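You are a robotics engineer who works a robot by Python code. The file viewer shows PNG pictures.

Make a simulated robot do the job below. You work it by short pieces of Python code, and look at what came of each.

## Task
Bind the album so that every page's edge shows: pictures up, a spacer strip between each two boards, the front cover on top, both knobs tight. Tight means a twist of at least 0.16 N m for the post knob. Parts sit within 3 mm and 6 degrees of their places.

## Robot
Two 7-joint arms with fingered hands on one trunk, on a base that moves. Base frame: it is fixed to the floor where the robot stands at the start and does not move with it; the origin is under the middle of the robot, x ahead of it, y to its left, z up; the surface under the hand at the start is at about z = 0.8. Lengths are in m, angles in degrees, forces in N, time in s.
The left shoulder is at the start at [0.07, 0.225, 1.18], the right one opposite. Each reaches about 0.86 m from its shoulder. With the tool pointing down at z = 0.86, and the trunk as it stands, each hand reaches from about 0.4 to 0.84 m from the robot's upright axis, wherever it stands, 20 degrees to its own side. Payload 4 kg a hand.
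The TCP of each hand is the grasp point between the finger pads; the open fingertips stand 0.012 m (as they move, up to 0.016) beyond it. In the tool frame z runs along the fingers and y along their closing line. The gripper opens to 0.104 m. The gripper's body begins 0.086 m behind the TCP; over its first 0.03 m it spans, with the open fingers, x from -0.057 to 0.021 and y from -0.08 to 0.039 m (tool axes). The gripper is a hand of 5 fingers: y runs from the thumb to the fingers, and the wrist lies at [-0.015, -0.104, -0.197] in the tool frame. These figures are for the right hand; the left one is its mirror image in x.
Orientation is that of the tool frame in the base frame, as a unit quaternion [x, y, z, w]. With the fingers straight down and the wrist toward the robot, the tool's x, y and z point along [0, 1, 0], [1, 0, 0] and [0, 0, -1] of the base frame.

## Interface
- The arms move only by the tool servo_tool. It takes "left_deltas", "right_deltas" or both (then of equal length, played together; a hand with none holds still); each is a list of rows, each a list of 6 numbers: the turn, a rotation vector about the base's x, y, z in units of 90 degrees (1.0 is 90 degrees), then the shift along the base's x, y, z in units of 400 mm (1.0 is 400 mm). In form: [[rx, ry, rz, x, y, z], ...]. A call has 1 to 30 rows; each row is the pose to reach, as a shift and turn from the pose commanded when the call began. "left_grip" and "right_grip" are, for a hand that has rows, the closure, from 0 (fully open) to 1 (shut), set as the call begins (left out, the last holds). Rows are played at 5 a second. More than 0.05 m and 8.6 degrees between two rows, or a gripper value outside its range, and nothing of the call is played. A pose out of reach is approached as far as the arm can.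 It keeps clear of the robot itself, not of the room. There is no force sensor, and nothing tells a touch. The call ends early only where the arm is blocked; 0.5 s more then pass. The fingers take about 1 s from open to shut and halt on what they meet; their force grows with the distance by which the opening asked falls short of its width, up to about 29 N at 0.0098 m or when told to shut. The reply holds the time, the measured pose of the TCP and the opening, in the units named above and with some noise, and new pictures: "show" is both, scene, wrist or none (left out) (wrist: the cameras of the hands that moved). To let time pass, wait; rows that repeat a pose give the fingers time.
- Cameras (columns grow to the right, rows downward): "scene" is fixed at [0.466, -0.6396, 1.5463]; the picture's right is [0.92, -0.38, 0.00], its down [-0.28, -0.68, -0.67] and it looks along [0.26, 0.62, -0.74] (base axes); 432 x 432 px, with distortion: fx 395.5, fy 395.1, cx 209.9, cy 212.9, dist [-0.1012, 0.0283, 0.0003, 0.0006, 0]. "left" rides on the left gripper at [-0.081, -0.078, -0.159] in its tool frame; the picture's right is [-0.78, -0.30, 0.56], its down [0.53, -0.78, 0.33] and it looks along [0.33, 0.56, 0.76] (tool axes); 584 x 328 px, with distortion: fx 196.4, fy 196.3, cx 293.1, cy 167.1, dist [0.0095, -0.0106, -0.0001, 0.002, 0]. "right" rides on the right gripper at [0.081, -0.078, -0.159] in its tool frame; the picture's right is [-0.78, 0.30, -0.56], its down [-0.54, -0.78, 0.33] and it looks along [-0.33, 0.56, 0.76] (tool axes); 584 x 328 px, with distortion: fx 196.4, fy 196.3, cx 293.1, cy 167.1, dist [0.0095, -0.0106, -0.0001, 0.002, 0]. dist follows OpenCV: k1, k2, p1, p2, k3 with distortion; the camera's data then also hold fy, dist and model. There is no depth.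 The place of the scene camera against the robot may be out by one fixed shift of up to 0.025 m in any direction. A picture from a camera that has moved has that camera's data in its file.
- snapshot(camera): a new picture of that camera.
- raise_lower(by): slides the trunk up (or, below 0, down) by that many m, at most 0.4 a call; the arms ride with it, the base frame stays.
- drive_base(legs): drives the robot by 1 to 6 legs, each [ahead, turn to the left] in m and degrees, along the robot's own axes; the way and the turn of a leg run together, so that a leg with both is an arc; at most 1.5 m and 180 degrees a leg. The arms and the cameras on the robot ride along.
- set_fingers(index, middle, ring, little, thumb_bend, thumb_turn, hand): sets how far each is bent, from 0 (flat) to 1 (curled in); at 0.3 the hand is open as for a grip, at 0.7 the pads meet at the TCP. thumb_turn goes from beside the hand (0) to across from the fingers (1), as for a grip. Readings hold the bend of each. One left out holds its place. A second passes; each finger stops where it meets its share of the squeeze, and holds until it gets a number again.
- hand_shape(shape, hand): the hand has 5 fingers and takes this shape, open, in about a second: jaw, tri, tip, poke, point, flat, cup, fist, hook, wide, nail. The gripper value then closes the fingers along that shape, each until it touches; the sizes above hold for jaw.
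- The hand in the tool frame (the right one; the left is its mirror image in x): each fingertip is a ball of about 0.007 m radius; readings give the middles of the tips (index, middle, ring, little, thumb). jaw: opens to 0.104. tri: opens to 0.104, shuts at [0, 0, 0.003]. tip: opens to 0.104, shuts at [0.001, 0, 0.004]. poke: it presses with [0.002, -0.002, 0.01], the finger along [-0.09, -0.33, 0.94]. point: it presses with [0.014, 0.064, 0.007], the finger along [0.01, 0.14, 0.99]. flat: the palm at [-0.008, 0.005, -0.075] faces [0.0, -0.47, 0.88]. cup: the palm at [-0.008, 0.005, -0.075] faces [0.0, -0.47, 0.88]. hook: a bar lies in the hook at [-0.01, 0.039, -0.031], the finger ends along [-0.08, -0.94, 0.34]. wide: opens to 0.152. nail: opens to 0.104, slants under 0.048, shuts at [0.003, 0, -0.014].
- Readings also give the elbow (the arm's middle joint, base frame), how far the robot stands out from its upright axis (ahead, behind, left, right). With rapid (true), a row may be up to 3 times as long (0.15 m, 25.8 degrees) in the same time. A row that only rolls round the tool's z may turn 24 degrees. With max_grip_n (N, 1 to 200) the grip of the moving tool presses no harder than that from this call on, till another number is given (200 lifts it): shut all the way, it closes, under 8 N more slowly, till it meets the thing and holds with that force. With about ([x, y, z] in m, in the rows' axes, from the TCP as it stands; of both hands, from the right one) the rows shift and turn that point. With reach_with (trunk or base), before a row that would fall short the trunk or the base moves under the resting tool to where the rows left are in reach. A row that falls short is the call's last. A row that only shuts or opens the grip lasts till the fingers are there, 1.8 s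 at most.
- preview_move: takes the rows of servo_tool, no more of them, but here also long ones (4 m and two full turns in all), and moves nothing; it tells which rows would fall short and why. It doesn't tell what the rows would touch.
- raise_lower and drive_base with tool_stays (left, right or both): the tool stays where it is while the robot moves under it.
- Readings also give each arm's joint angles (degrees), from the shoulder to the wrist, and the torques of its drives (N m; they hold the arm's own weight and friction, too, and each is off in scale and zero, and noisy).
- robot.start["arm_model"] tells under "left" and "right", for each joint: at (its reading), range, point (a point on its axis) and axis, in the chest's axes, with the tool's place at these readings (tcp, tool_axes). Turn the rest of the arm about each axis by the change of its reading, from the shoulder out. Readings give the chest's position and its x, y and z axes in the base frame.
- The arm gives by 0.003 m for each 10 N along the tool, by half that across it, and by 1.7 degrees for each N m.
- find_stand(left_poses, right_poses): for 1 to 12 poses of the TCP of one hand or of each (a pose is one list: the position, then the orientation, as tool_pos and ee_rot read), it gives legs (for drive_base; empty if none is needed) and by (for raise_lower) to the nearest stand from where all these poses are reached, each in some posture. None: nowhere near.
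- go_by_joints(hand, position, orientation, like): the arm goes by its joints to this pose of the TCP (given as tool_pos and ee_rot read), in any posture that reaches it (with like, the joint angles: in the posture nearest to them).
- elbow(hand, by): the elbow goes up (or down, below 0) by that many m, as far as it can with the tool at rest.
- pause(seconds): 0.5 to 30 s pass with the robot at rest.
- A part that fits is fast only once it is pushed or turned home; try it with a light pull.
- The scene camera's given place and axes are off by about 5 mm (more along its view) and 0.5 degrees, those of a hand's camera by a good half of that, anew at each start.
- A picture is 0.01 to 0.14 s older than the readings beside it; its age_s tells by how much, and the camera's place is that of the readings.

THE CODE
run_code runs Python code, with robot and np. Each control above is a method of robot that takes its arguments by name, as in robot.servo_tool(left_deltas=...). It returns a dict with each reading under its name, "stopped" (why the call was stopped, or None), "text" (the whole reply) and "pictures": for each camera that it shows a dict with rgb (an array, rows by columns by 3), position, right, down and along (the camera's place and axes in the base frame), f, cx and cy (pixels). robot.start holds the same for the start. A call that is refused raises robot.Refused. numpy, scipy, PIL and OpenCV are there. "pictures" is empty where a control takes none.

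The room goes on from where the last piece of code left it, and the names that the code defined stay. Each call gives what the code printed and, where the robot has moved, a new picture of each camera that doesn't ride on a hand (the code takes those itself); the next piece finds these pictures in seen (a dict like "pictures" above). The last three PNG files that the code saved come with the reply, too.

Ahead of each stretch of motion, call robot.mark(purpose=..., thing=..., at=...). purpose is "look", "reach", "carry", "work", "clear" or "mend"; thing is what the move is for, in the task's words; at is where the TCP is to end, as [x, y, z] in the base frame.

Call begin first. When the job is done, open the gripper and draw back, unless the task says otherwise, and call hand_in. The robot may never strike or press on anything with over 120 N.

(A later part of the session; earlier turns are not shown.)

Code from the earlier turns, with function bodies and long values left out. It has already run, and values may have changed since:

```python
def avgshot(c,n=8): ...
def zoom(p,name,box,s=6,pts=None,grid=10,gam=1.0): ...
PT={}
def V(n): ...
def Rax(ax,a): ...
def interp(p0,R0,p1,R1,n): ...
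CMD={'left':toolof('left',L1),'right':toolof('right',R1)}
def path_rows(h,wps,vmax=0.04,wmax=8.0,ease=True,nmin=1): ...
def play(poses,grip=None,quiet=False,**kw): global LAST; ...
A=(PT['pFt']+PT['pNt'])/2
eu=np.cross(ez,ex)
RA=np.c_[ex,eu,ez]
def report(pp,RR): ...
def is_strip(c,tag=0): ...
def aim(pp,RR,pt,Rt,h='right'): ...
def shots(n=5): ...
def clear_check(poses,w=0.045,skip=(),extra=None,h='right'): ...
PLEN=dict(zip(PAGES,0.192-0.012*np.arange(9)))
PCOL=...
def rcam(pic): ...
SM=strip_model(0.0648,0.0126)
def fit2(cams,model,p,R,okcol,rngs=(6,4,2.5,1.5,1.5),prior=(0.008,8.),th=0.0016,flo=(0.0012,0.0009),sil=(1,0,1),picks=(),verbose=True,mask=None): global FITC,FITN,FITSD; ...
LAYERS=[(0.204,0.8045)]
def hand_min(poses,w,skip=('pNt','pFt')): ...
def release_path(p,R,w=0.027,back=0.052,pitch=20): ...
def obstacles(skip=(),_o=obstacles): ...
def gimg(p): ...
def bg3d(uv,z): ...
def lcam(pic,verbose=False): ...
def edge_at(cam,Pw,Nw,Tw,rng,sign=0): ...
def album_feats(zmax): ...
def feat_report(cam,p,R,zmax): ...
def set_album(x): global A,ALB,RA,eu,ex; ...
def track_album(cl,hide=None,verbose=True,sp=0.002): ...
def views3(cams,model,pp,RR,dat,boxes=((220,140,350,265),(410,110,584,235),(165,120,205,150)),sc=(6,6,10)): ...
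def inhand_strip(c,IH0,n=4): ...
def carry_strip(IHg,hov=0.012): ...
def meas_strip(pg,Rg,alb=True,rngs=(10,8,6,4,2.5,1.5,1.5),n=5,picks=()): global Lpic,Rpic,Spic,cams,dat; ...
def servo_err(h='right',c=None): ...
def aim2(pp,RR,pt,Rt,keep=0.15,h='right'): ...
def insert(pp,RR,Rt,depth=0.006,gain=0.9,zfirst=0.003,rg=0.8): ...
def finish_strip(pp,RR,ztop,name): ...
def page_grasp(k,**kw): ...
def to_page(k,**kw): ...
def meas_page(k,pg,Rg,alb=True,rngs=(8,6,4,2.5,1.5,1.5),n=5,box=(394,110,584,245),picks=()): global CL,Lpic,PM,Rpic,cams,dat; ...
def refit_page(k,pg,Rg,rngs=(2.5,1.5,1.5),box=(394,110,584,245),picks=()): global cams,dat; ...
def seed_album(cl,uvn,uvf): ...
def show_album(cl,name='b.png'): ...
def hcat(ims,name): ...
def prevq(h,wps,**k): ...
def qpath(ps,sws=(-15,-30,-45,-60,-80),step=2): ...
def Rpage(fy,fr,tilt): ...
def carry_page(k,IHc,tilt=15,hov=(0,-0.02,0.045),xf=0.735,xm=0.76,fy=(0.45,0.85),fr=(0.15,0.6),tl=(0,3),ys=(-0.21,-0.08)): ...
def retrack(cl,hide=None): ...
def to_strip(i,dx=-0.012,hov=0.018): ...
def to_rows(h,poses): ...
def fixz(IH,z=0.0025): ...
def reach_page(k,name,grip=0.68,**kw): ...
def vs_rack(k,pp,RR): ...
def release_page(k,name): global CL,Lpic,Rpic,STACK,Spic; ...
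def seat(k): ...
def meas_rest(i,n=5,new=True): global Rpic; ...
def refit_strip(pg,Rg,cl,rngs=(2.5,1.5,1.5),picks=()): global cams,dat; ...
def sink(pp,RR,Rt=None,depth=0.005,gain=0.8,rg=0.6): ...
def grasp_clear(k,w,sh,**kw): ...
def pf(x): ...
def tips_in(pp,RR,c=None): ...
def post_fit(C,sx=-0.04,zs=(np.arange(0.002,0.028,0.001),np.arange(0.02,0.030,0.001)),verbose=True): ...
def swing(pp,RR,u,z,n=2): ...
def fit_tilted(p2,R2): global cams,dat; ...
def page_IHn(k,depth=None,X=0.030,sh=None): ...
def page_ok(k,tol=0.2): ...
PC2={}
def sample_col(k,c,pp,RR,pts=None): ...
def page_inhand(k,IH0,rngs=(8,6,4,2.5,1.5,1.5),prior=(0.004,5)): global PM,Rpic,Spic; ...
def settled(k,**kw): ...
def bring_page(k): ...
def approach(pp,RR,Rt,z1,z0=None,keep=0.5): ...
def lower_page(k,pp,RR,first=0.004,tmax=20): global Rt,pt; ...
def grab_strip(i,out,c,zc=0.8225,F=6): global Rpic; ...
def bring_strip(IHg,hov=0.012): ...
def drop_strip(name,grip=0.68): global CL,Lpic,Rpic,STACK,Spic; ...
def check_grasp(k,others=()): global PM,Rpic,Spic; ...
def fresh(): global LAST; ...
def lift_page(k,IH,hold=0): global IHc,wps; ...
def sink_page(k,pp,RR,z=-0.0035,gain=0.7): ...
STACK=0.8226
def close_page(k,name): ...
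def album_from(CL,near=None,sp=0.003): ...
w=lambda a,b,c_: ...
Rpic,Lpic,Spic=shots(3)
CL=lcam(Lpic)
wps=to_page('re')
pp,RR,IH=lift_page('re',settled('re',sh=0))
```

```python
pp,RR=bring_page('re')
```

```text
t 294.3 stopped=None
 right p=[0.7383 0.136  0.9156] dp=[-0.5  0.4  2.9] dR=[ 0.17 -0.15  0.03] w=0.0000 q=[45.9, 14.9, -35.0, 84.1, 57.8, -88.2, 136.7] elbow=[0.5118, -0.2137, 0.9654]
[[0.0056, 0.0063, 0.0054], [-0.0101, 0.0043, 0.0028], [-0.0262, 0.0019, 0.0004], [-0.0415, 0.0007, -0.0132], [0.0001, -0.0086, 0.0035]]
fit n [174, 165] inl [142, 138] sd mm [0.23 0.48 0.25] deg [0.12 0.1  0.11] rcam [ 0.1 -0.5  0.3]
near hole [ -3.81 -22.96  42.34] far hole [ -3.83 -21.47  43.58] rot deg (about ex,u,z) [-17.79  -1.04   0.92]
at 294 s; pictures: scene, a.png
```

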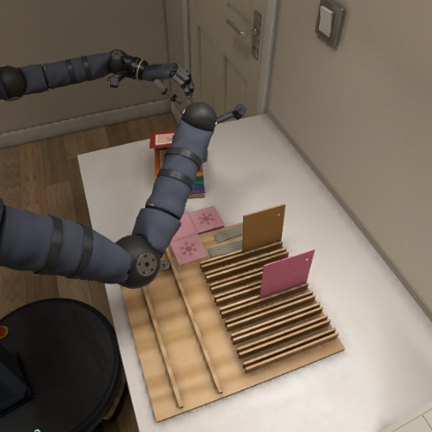

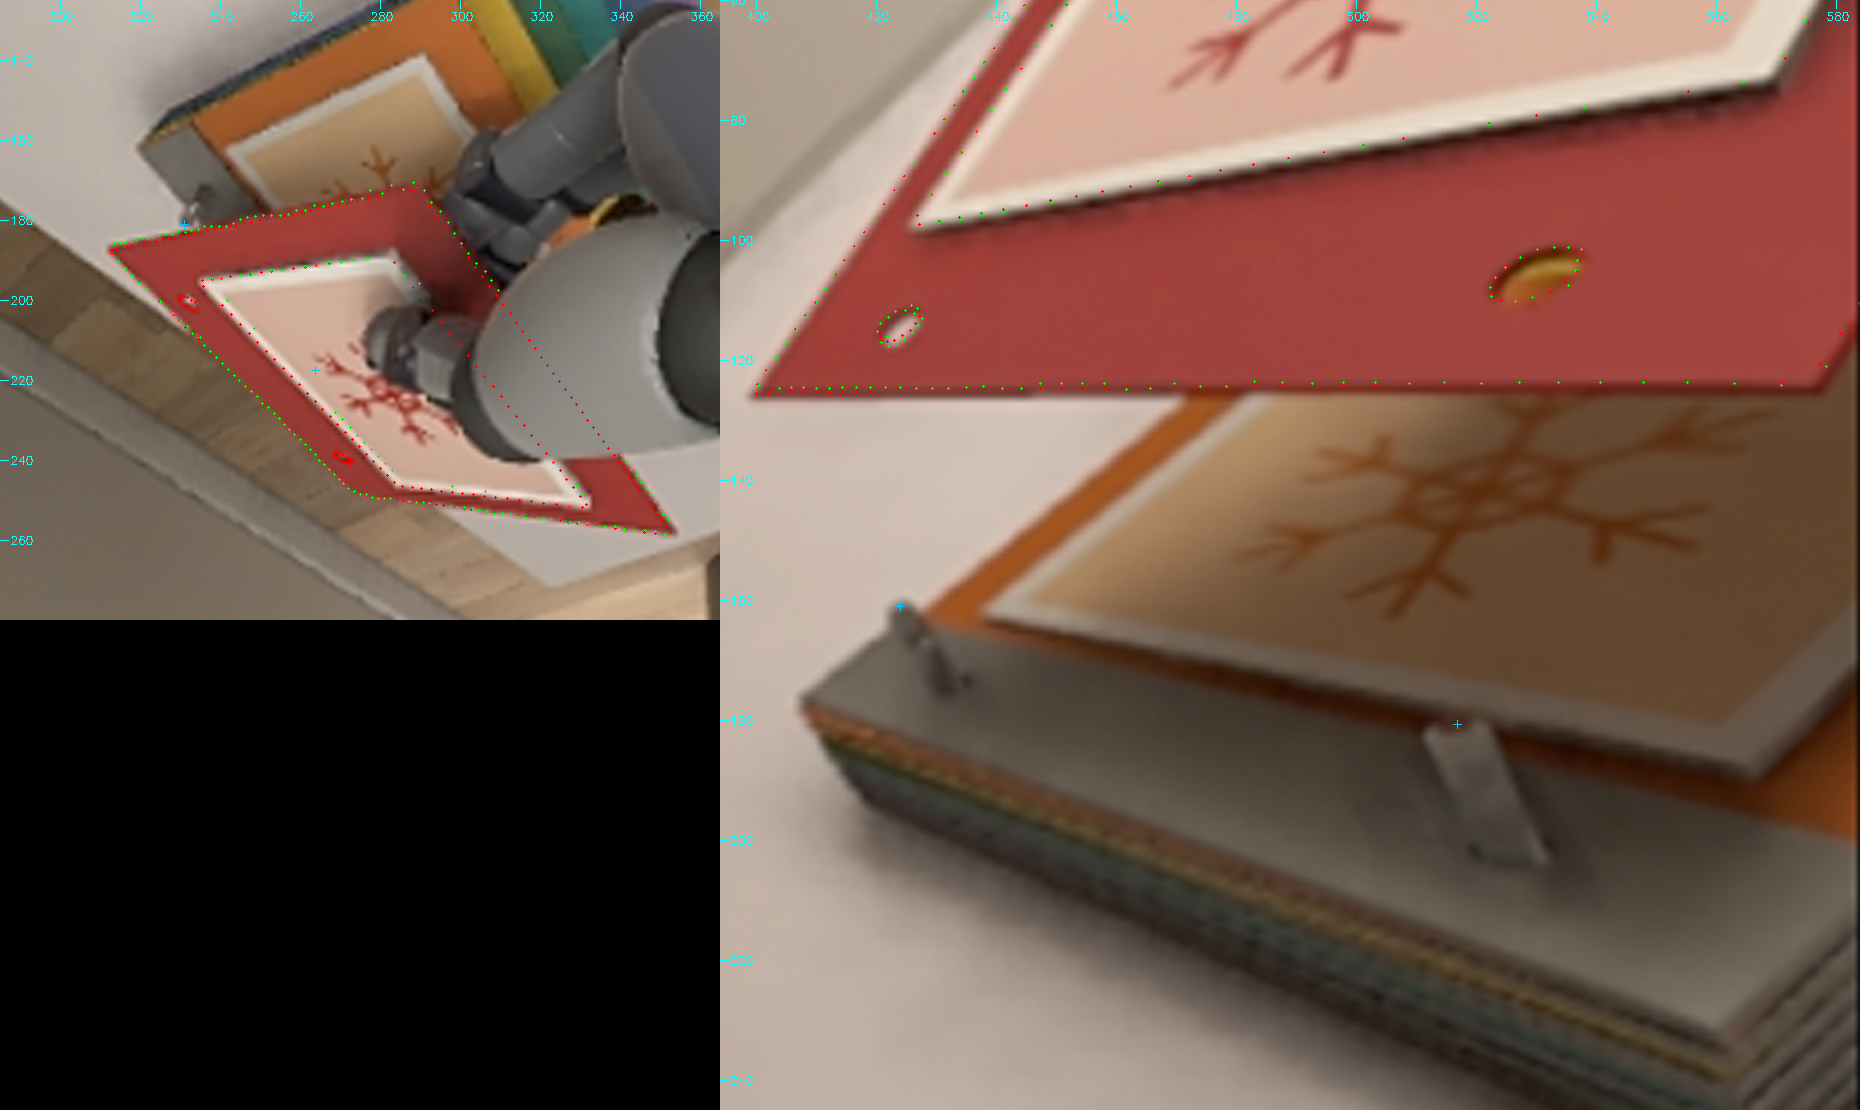

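```python
Rt=RA@Rax([1,0,0],-15);r=approach(pp,RR,Rt,0.0065,0.015,keep=0.3);print(r['right_fingertips'])
pp,RR=meas_page('re',A+[0,0,0.0065],Rt,alb=False)
```

```text
servo err [-0.6  0.2  3.2]
(0.008408776639547652, 'layer6', 6, 0)
t 295.6 stopped=None
 right p=[0.7481 0.1554 0.8748] dp=[1.  0.7 0.6] dR=[-0.03  0.08  0.07] w=0.0000 q=[43.3, 12.2, -35.2, 77.4, 56.2, -80.7, 132.4] elbow=[0.501, -0.2024, 0.9596]
[[0.0053, 0.0061, 0.0056], [-0.0101, 0.0043, 0.0028], [-0.0262, 0.0019, 0.0004], [-0.0415, 0.0007, -0.0132], [0.0001, -0.0086, 0.0035]]
fit n [180, 194] inl [150, 174] sd mm [0.21 0.35 0.29] deg [0.13 0.1  0.09] rcam [-1.1  0.1 -0.4]
near hole [0.06 0.85 6.04] far hole [0.06 0.96 5.45] rot deg (about ex,u,z) [-15.34   0.4    0.13]
at 296 s; pictures: scene, a.png
```

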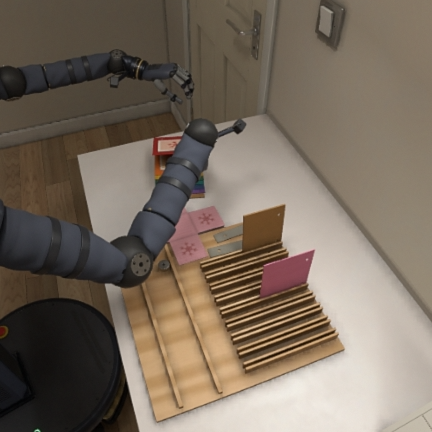

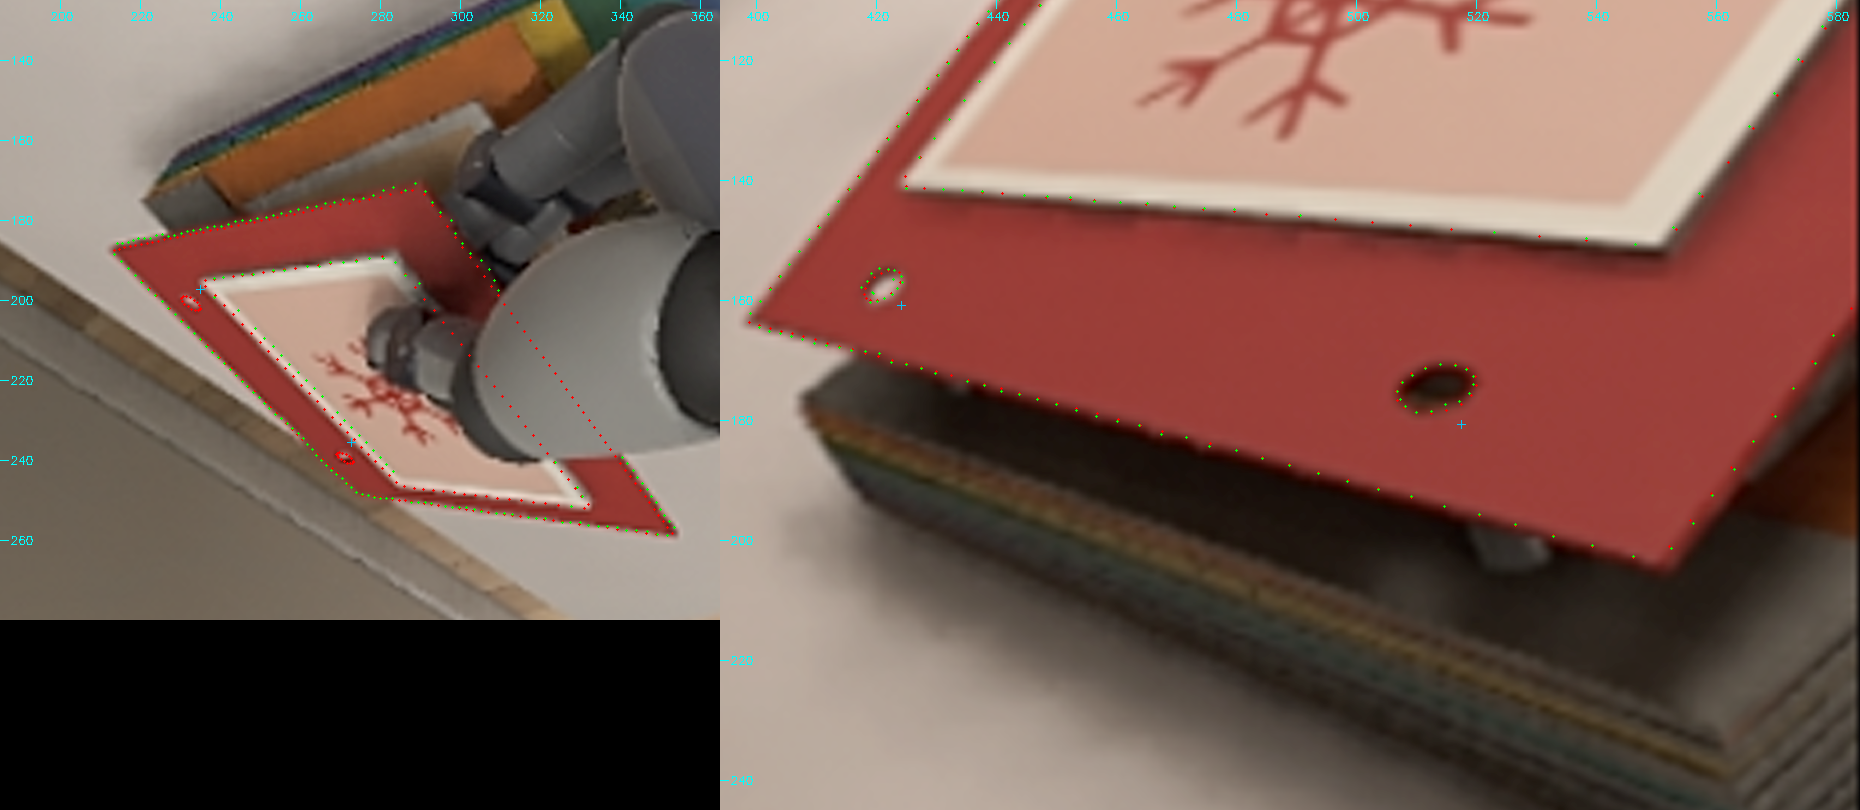

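```python
for z in(-0.0035,-0.006,-0.009):
    for t in(15,17,19,21,23):
        tg=aim(pp,RR,np.r_[A[:2],A[2]+z],RA@Rax([1,0,0],-t));print(z,t,np.round(hand_min([tg],0.003)[0]*1000,1),hand_min([tg],0.003)[1:3],np.round(hand_min([tg],0.027)[0]*1000,1),hand_min([tg],0.027)[1:3])
print(LAYERS)
```

```text
-0.0035 15 -1.3 ('layer6', 6) -6.0 ('layer6', 6)
-0.0035 17 2.9 ('layer6', 6) -1.9 ('layer6', 6)
-0.0035 19 7.1 ('layer6', 6) 2.2 ('layer6', 6)
-0.0035 21 11.2 ('layer6', 6) 6.4 ('layer6', 6)
-0.0035 23 15.4 ('layer6', 6) 10.6 ('layer6', 6)
-0.006 15 -3.8 ('layer6', 6) -8.0 ('layer6', 6)
-0.006 17 0.4 ('layer6', 6) -4.3 ('layer6', 6)
-0.006 19 4.6 ('layer6', 6) -0.2 ('layer6', 6)
-0.006 21 8.7 ('layer6', 6) 3.9 ('layer6', 6)
-0.006 23 12.9 ('layer6', 6) 8.1 ('layer6', 6)
-0.009 15 -6.8 ('layer6', 6) -10.2 ('layer6', 2)
-0.009 17 -2.6 ('layer6', 6) -6.9 ('layer6', 6)
-0.009 19 1.6 ('layer6', 6) -3.1 ('layer6', 6)
-0.009 21 5.7 ('layer6', 6) 1.0 ('layer6', 6)
-0.009 23 9.9 ('layer6', 6) 5.1 ('layer6', 6)
[(0.204, 0.8045), (0.192, 0.8085), (np.float64(0.18), 0.8125), (np.float64(0.168), 0.8165), (np.float64(0.156), 0.8205), (np.float64(0.14400000000000002), 0.8245), (np.float64(0.132), 0.8285)]
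at 296 s; pictures: none, as the robot has not moved
```

```python
Rt=RA@Rax([1,0,0],-19.5);pt=np.r_[(pp+(A-pp)*0.8)[:2],A[2]+0.0045];t=aim(pp,RR,pt,Rt);p,R=CMD['right']
r=play({'right':interp(p,R,*t,2)});print(r['right_fingertips'])
pp,RR=meas_page('re',pt,Rt,alb=False)
```

```text
t 296.6 stopped=None
 right p=[0.7468 0.1554 0.8789] dp=[-0.2 -0.3 -0. ] dR=[0.12 0.12 0.08] w=0.0000 q=[45.8, 11.4, -36.8, 76.7, 54.8, -84.4, 134.9] elbow=[0.5103, -0.1956, 0.964]
[[0.0053, 0.0061, 0.0056], [-0.0101, 0.0043, 0.0028], [-0.0262, 0.0019, 0.0004], [-0.0415, 0.0007, -0.0132], [0.0001, -0.0086, 0.0035]]
fit n [168, 189] inl [145, 169] sd mm [0.2  0.33 0.28] deg [0.13 0.1  0.09] rcam [-0.9  0.7 -0.3]
near hole [-0.2  -0.06  3.65] far hole [-0.2  -0.19  3.85] rot deg (about ex,u,z) [-19.41  -0.12  -0.12]
at 297 s; pictures: scene, a.png
```

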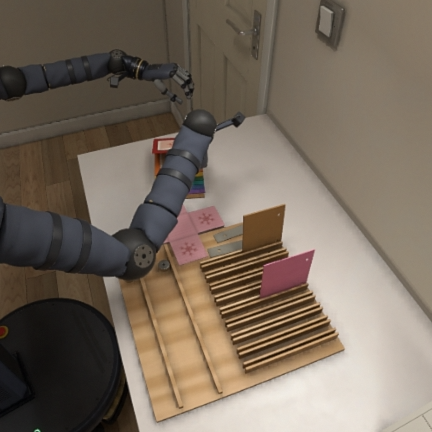

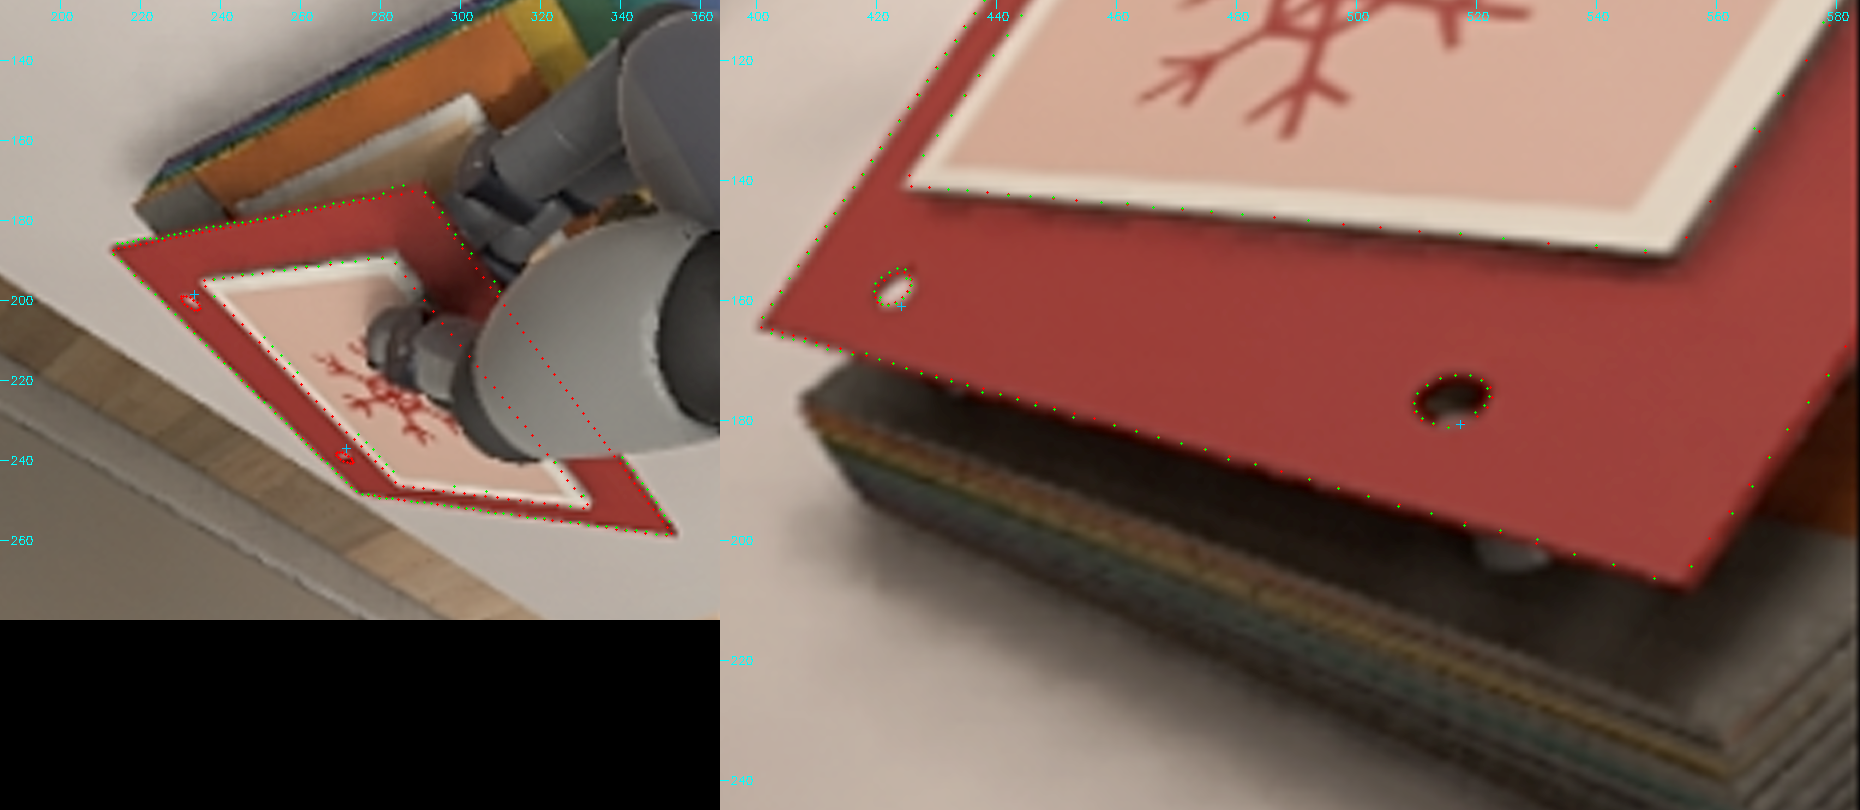

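```python
pt=np.r_[(pp+(A+0.0003*eu-pp)*0.7)[:2],A[2]-0.004];Rt=RA@Rax([1,0,0],-19.6);t=aim(pp,RR,pt,Rt);p,R=CMD['right']
r=play({'right':interp(p,R,*t,3)});print(r['right_fingertips'])
pp,RR=meas_page('re',pt,Rt,alb=False)
```

```text
t 297.8 stopped=None
 right p=[0.7479 0.1567 0.8703] dp=[ 0.4  0.7 -1.1] dR=[ 0.26 -0.17 -0.08] w=0.0000 q=[45.3, 11.2, -36.9, 76.0, 54.5, -83.5, 134.3] elbow=[0.5083, -0.1948, 0.9638]
[[0.0053, 0.0061, 0.0056], [-0.0101, 0.0043, 0.0028], [-0.0262, 0.0019, 0.0004], [-0.0415, 0.0007, -0.0132], [0.0001, -0.0086, 0.0035]]
fit n [171, 180] inl [138, 165] sd mm [0.2  0.32 0.3 ] deg [0.13 0.11 0.09] rcam [-1.3 -0.1 -0.3]
near hole [-0.11  0.54 -3.97] far hole [-0.11  0.51 -3.63] rot deg (about ex,u,z) [-19.44  -0.24  -0.07]
at 298 s; pictures: scene, a.png
```

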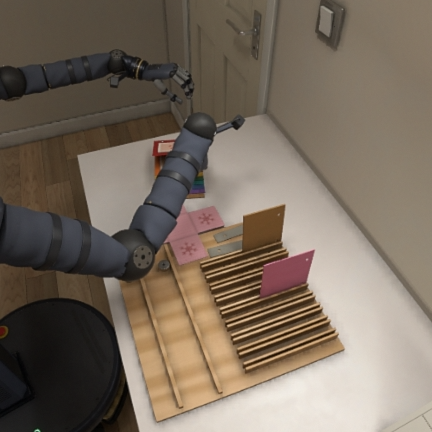

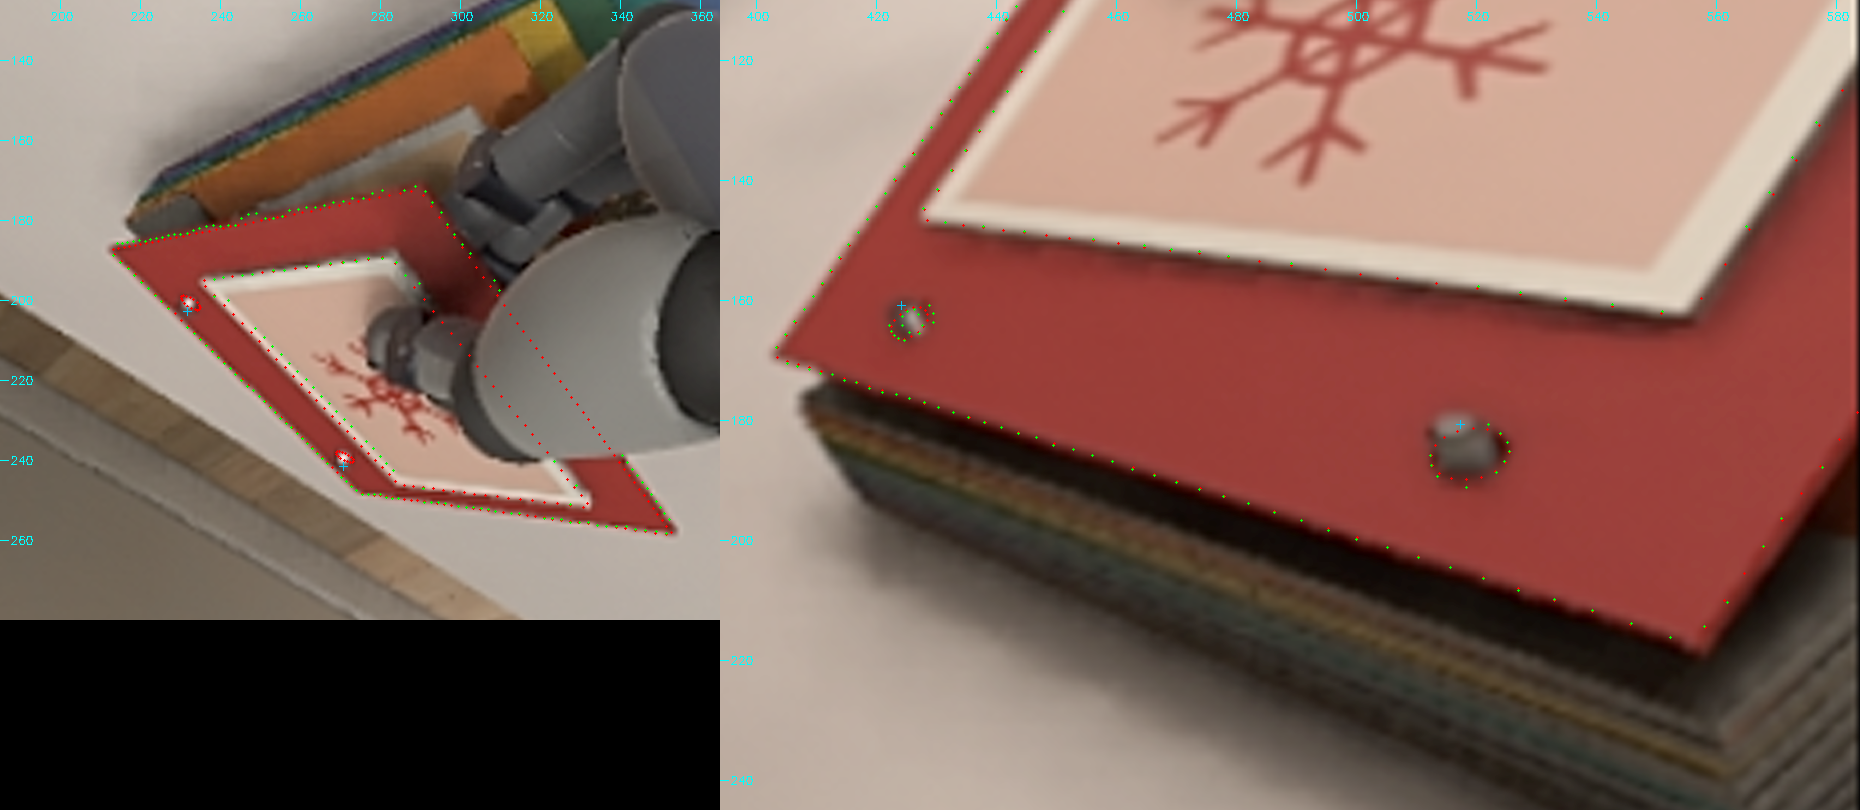

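```python
pt=np.r_[(pp+(A+0.0003*eu-pp)*0.7)[:2],A[2]-0.0085];Rt=RA@Rax([1,0,0],-20.3);t=aim(pp,RR,pt,Rt);p,R=CMD['right'];print(hand_min([t],0.003),hand_min([t],0.021))
r=play({'right':interp(p,R,*t,2)});print(r['right_fingertips'])
pp,RR=meas_page('re',pt,Rt,alb=False)
```

```text
(0.005584250604371854, 'layer6', 6, 0) (0.0019356484845871533, 'layer6', 6, 0)
t 298.5 stopped=None
 right p=[0.7477 0.1583 0.8685] dp=[-0.1  2.1  0.8] dR=[-0.15 -0.24  0.02] w=0.0000 q=[45.9, 10.8, -37.3, 74.8, 54.2, -84.0, 134.3] elbow=[0.5092, -0.1915, 0.9637]
[[0.0053, 0.0061, 0.0056], [-0.0101, 0.0043, 0.0028], [-0.0262, 0.0019, 0.0004], [-0.0415, 0.0007, -0.0132], [0.0001, -0.0086, 0.0035]]
fit n [174, 180] inl [138, 169] sd mm [0.19 0.3  0.29] deg [0.13 0.11 0.09] rcam [-0.1  0.  -0.8]
near hole [ 0.01  1.34 -7.44] far hole [ 0.01  1.51 -7.26] rot deg (about ex,u,z) [-20.05  -0.15   0.1 ]
at 299 s; pictures: scene, a.png
```

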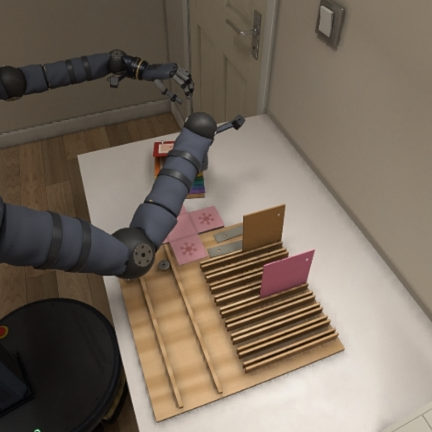

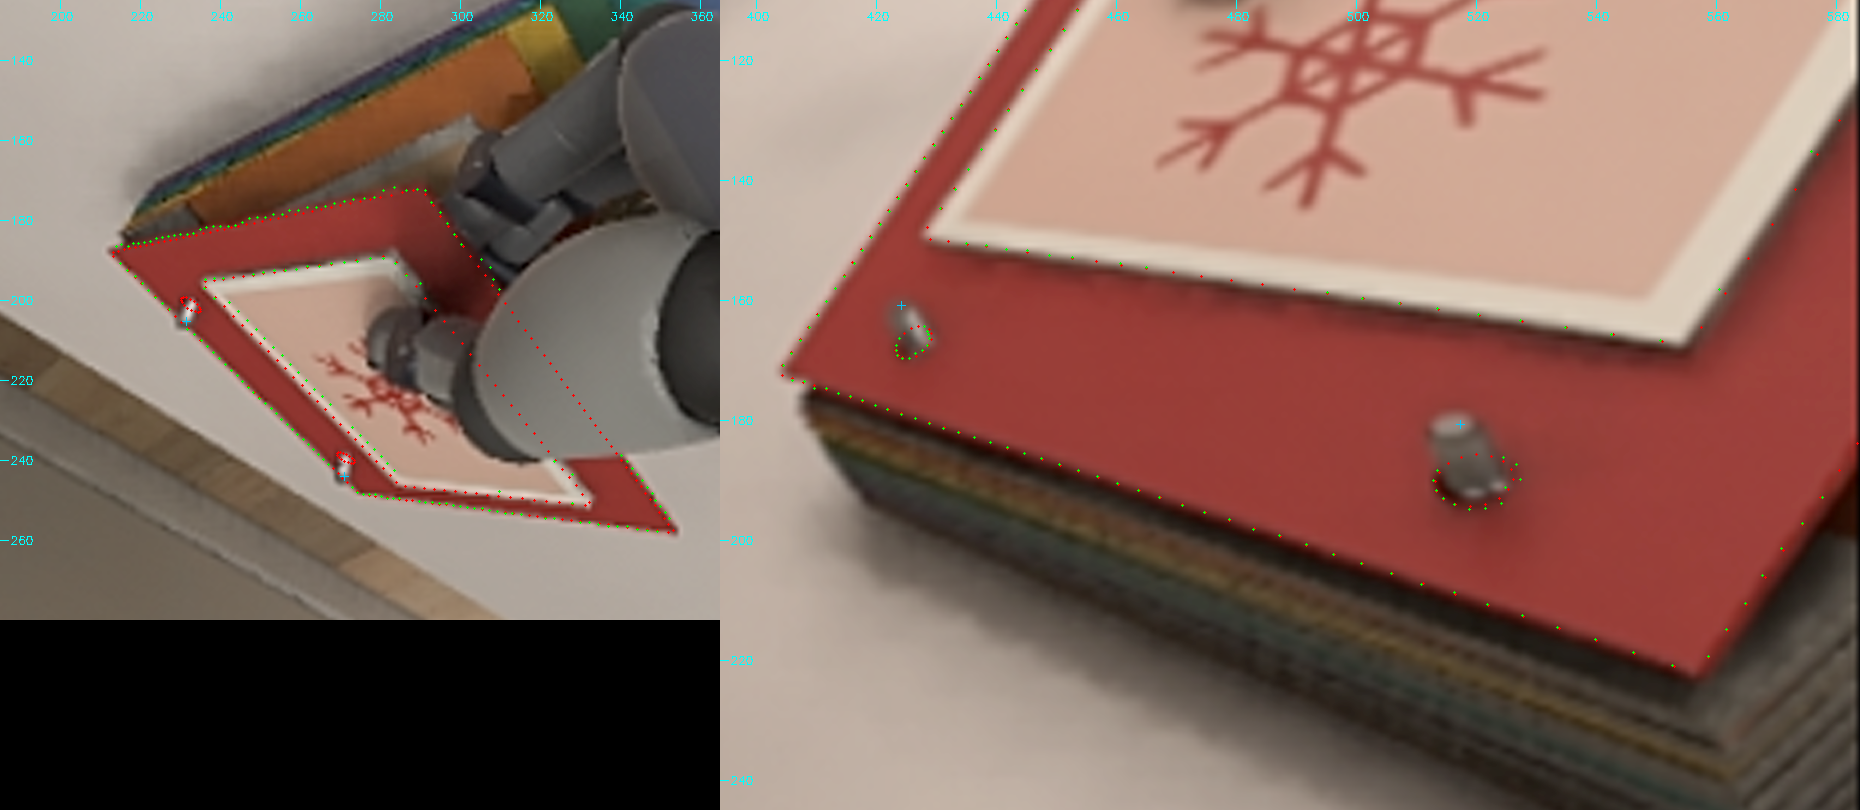

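```python
def release_page(k,name,grip=0.8,back=0.052,pitch=20):
    global Rpic,Lpic,Spic,CL,STACK
    w=0.104*(1-grip)
    rp=release_path(*CMD['right'],w=w,back=back,pitch=pitch);ps=path_rows('right',rp,vmax=0.01,wmax=4);ok=prevq('right',rp);print(len(ps),hand_min(ps,w),ok,[np.round(x[0],4) for x in rp])
    if not ok[0]: return
    robot.mark(purpose='clear',thing=name,at=rp[-1][0].tolist())
    r=play({'right':[CMD['right']]*2+ps},{'right':grip})
    Rpic,Lpic,Spic=shots(4);CL=lcam(Lpic)
    hcat([zoom(Rpic,None,(150,100,400,300),4,gam=.8,grid=20),zoom(Lpic,None,(394,100,584,265),5,gam=.8,grid=20)],'a.png')
    LAYERS.append((PLEN[k],LAYERS[-1][1]+0.004));STACK+=0.0017;retrack(CL)
release_page('re','red page'); seat('re')
```

```text
8 (0.003168093822813141, 'layer6', 2, 0) (True, 4, 'every row is in reach') [array([0.7455, 0.1488, 0.865 ]), array([0.7417, 0.1364, 0.862 ]), array([0.7371, 0.1215, 0.856 ]), array([0.7325, 0.1065, 0.851 ])]
t 301.8 stopped=None
 right p=[0.7333 0.1058 0.8512] dp=[ 0.8 -0.7  0.2] dR=[ 0.15  0.03 -0.05] w=0.0214 q=[53.3, 14.0, -47.6, 73.4, 56.0, -98.1, 142.1] elbow=[0.5328, -0.2018, 0.9978]
album mm [13.41 -0.58] deg -2.90 sd [0.22 0.18] {'p0-1': (0.01, 11), 'p0+1': (-0.27, 11), 't0': (-0.27, 7), 'p1-1': (0.24, 4), 'p1+1': (0.61, 13), 't1': (-0.2, 7), 'edge': (-0.09, 47)}
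fit n [213, 183] inl [192, 175] sd mm [0.2  0.31 0.32] deg [0.11 0.11 0.09] rcam [-0.2  0.2 -1. ]
near hole [ -0.29  -0.09 -17.09] far hole [ -0.3    0.93 -16.9 ] rot deg (about ex,u,z) [ 0.11 -0.14  0.73]
top 0.8306 STACK 0.8306
at 302 s; pictures: scene, a.png
```

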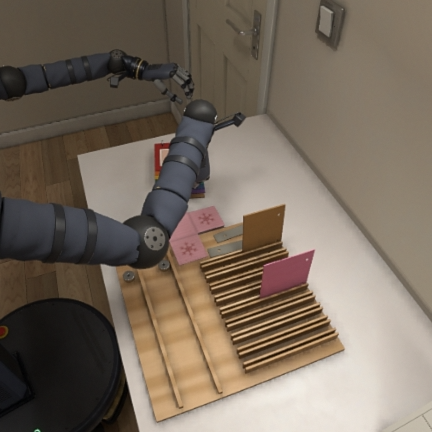

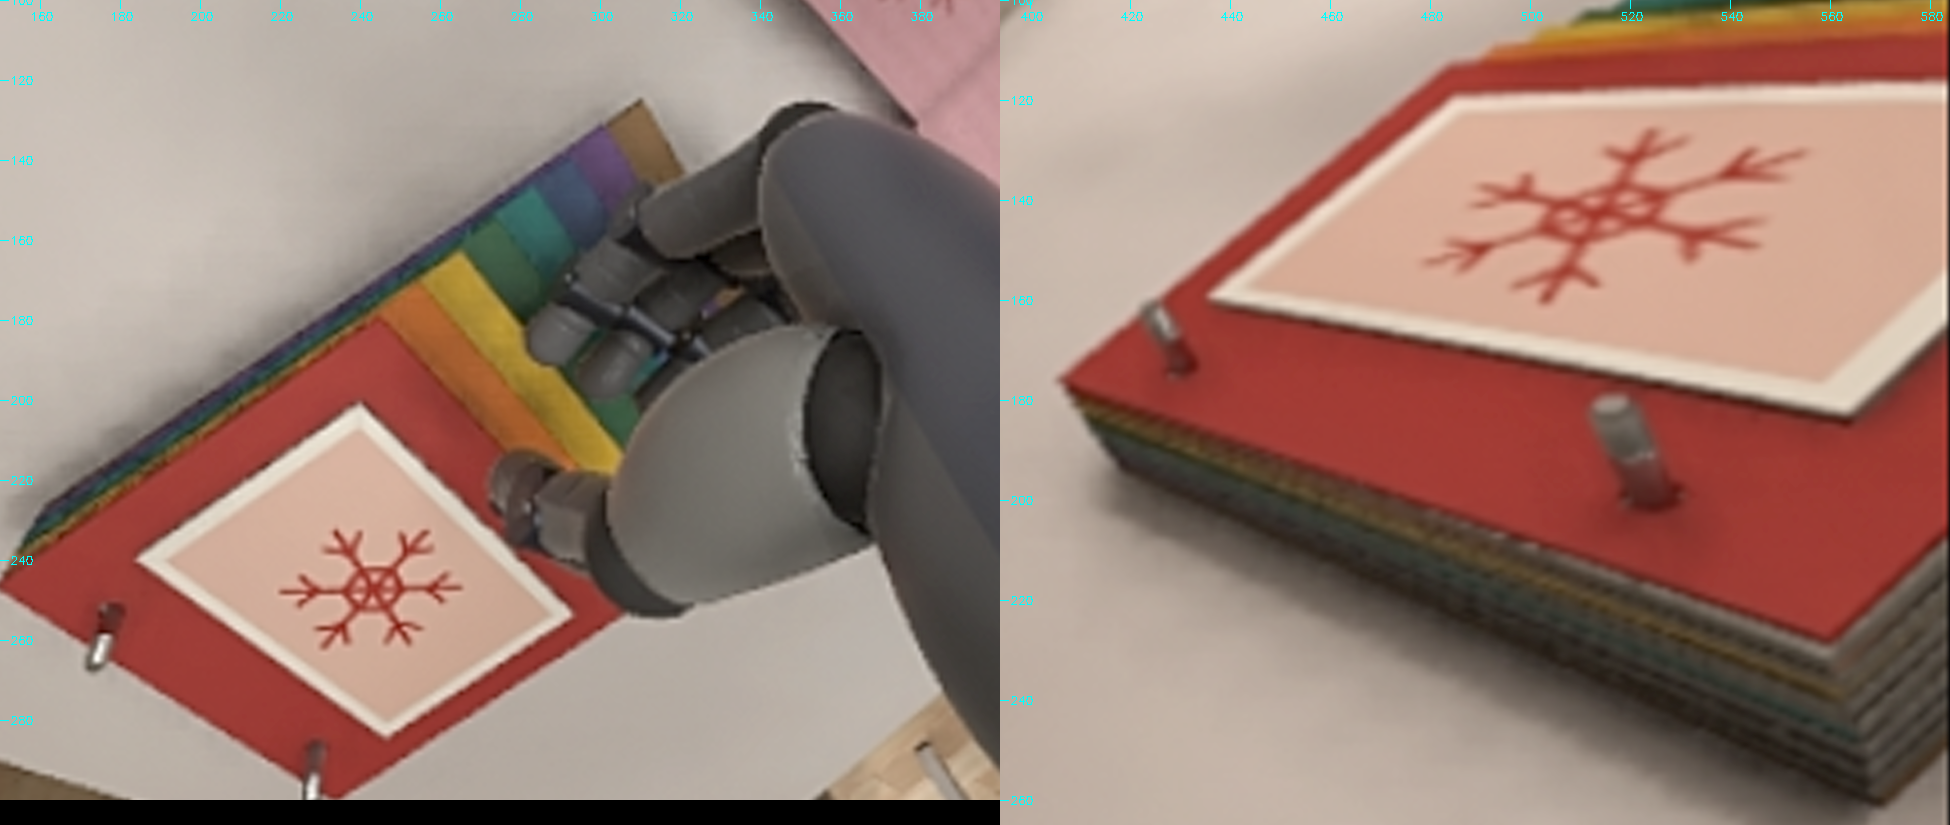

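```python
Sp=avgshot('scene',10);Rp=avgshot('right',6);Lp=avgshot('left',6)
hcat([zoom(Sp,None,(170,185,300,285),10,gam=.9,grid=10)],'a.png')
hcat([zoom(Rp,None,(0,0,584,328),3,gam=.8,grid=50)],'b.png')
hcat([zoom(Lp,None,(0,0,584,328),3,gam=.8,grid=50)],'c.png')
print({k:np.round(v,4) for k,v in PT.items()})
for k,b in obstacles().items(): print(k,[np.round(x,3).tolist() for x in b])
```

```text
{'Lt0': array([0.6633, 0.0796, 1.0684]), 'Lt1': array([0.6639, 0.0972, 1.0676]), 'Lt2': array([0.6644, 0.1136, 1.0713]), 'Lt3': array([0.5461, 0.0858, 1.0708]), 'Rt0': array([ 0.6131, -0.2762,  1.1142]), 'Rt1': array([ 0.6138, -0.2939,  1.1135]), 'Rt2': array([ 0.6142, -0.3099,  1.1169]), 'Rt3': array([ 0.4971, -0.2807,  1.1162]), 'bcFL': array([0.7957, 0.24  , 0.8017]), 'bcFR': array([0.7453, 0.0415, 0.8016]), 'bcNL': array([0.6695, 0.2718, 0.8019]), 'bluH': array([ 0.8319, -0.2171,  0.912 ]), 'bluTF': array([ 0.8428, -0.2185,  0.937 ]), 'bluTN': array([ 0.664 , -0.2116,  0.9372]), 'bsnow': array([0.7056, 0.1499, 0.8047]), 'covTF': array([ 0.8457, -0.1719,  0.9369]), 'covTN': array([ 0.7483, -0.1688,  0.9371]), 'f1f': array([ 0.8208, -0.1051,  0.8097]), 'f1n': array([ 0.7407, -0.1077,  0.8098]), 'f2f': array([ 0.7899, -0.1498,  0.8097]), 'f2n': array([ 0.71  , -0.1432,  0.8097]), 'grTF': array([ 0.8405, -0.2784,  0.9371]), 'grTN': array([ 0.6861, -0.2726,  0.9373]), 'knobA': array([ 0.4988, -0.1379,  0.8212]), 'knobB': array([ 0.5783, -0.1397,  0.8212]), 'orTF': array([ 0.842 , -0.2489,  0.937 ]), 'orTN': array([ 0.7108, -0.2433,  0.9374]), 'pFb': array([0.7681, 0.2335, 0.8024]), 'pFt': array([0.768 , 0.2334, 0.8476]), 'pNb': array([0.6904, 0.2532, 0.8018]), 'pNt': array([0.6904, 0.2532, 0.8477]), 'phFL': array([0.7735, 0.2125, 0.8045]), 'piTF': array([ 0.8386, -0.3087,  0.937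 ]), 'piTN': array([ 0.7321, -0.3027,  0.9372]), 'pk1': array([ 0.5737, -0.0163,  0.812 ]), 'pk2': array([ 0.6426, -0.0902,  0.8121]), 'pk3': array([ 0.7165, -0.0224,  0.8121]), 'pk4': array([0.6477, 0.0522, 0.8116]), 'puTF': array([ 0.8394, -0.3293,  0.9372]), 'puTN': array([ 0.648 , -0.3221,  0.9371]), 'reTF': array([ 0.8365, -0.3988,  0.9371]), 'reTN': array([ 0.7158, -0.3932,  0.9372]), 's1f': array([ 0.6024, -0.1008,  0.8201]), 's1n': array([ 0.5222, -0.0978,  0.8201]), 's2f': array([ 0.5992, -0.1809,  0.82  ]), 's2n': array([ 0.5191, -0.1777,  0.8201]), 's3f': array([ 0.5976, -0.2209,  0.8201]), 's3n': array([ 0.5175, -0.2175,  0.8201]), 's4f': array([ 0.5958, -0.2605,  0.8201]), 's4n': array([ 0.5156, -0.2574,  0.82  ]), 's5f': array([ 0.5944, -0.2998,  0.8201]), 's5n': array([ 0.5143, -0.2969,  0.8201]), 's6f': array([ 0.5926, -0.3398,  0.8201]), 's6n': array([ 0.5124, -0.3372,  0.8201]), 's7f': array([ 0.5894, -0.3814,  0.8201]), 's7n': array([ 0.5092, -0.3787,  0.8201]), 'tFL': array([ 0.8577, -0.0862,  0.8058]), 'tNL': array([ 0.4788, -0.071 ,  0.806 ]), 'tNR': array([ 0.4642, -0.4395,  0.806 ]), 'teTF': array([ 0.8354, -0.4186,  0.937 ]), 'teTN': array([ 0.667 , -0.4118,  0.9371]), 'yeTF': array([ 0.8364, -0.3689,  0.937 ]), 'yeTN': array([ 0.6938, -0.3627,  0.9374]), 'pcA': array([0.7532, 0.0109, 0.8118]), 'pcB': array([ 0.75  , -0.0582,  0.8123]), 'pcC': array([0.6837, 0.0855, 0.8124]), 'pcD': array([0.6146, 0.088 , 0.8112]), 'phFR': array([0.7351, 0.0621, 0.8046]), 'phNL': array([0.6762, 0.2371, 0.8045]), 'pi1': array([ 0.6795, -0.0562,  0.8143]), 'pi2': array([ 0.607 , -0.0539,  0.8133]), 'pi3': array([0.6111, 0.0181, 0.8105]), 'pi4': array([0.6827, 0.014 , 0.8109])}
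pi [[0.786, -0.299, 0.872], [[0.999, 0.039, 0.0], [-0.039, 0.999, 0.0], [0.0, -0.0, 1.0]], [0.053, 0.004, 0.065]]
cov [[0.797, -0.172, 0.872], [[0.999, 0.039, 0.0], [-0.039, 0.999, 0.0], [0.0, -0.0, 1.0]], [0.049, 0.004, 0.065]]
slots [[0.745, -0.3, 0.82], [[0.999, 0.039, 0.0], [-0.039, 0.999, 0.0], [0.0, -0.0, 1.0]], [0.1, 0.127, 0.011]]
strips [[0.555, -0.26, 0.812], [[0.999, 0.039, 0.0], [-0.039, 0.999, 0.0], [0.0, -0.0, 1.0]], [0.07, 0.18, 0.011]]
table [[0.745, -0.3, 0.751], [[0.999, 0.039, 0.0], [-0.039, 0.999, 0.0], [0.0, -0.0, 1.0]], [0.3, 0.63, 0.05]]
pNt [[0.69, 0.253, 0.825], [[1.0, 0.0, 0.0], [0.0, 1.0, 0.0], [0.0, 0.0, 1.0]], [0.002, 0.002, 0.023]]
pFt [[0.768, 0.233, 0.825], [[1.0, 0.0, 0.0], [0.0, 1.0, 0.0], [0.0, 0.0, 1.0]], [0.002, 0.002, 0.023]]
card1 [[0.646, -0.041, 0.814], [[0.999, 0.039, 0.0], [-0.039, 0.999, 0.0], [0.0, -0.0, 1.0]], [0.107, 0.036, 0.001]]
card2 [[0.646, -0.041, 0.814], [[0.999, 0.039, 0.0], [-0.039, 0.999, 0.0], [0.0, -0.0, 1.0]], [0.036, 0.107, 0.001]]
layer0 [[0.716, 0.154, 0.802], [[0.955, 0.296, 0.0], [-0.296, 0.955, 0.0], [0.0, 0.0, 1.0]], [0.065, 0.102, 0.002]]
layer1 [[0.717, 0.16, 0.806], [[0.955, 0.296, 0.0], [-0.296, 0.955, 0.0], [0.0, 0.0, 1.0]], [0.065, 0.096, 0.002]]
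layer2 [[0.719, 0.166, 0.81], [[0.955, 0.296, 0.0], [-0.296, 0.955, 0.0], [0.0, 0.0, 1.0]], [0.065, 0.09, 0.002]]
layer3 [[0.721, 0.172, 0.814], [[0.955, 0.296, 0.0], [-0.296, 0.955, 0.0], [0.0, 0.0, 1.0]], [0.065, 0.084, 0.002]]
layer4 [[0.723, 0.177, 0.818], [[0.955, 0.296, 0.0], [-0.296, 0.955, 0.0], [0.0, 0.0, 1.0]], [0.065, 0.078, 0.002]]
layer5 [[0.725, 0.183, 0.822], [[0.955, 0.296, 0.0], [-0.296, 0.955, 0.0], [0.0, 0.0, 1.0]], [0.065, 0.072, 0.002]]
layer6 [[0.726, 0.189, 0.826], [[0.955, 0.296, 0.0], [-0.296, 0.955, 0.0], [0.0, 0.0, 1.0]], [0.065, 0.066, 0.002]]
layer7 [[0.728, 0.195, 0.83], [[0.955, 0.296, 0.0], [-0.296, 0.955, 0.0], [0.0, 0.0, 1.0]], [0.065, 0.06, 0.002]]
at 302 s; pictures: a.png, b.png, c.png
```

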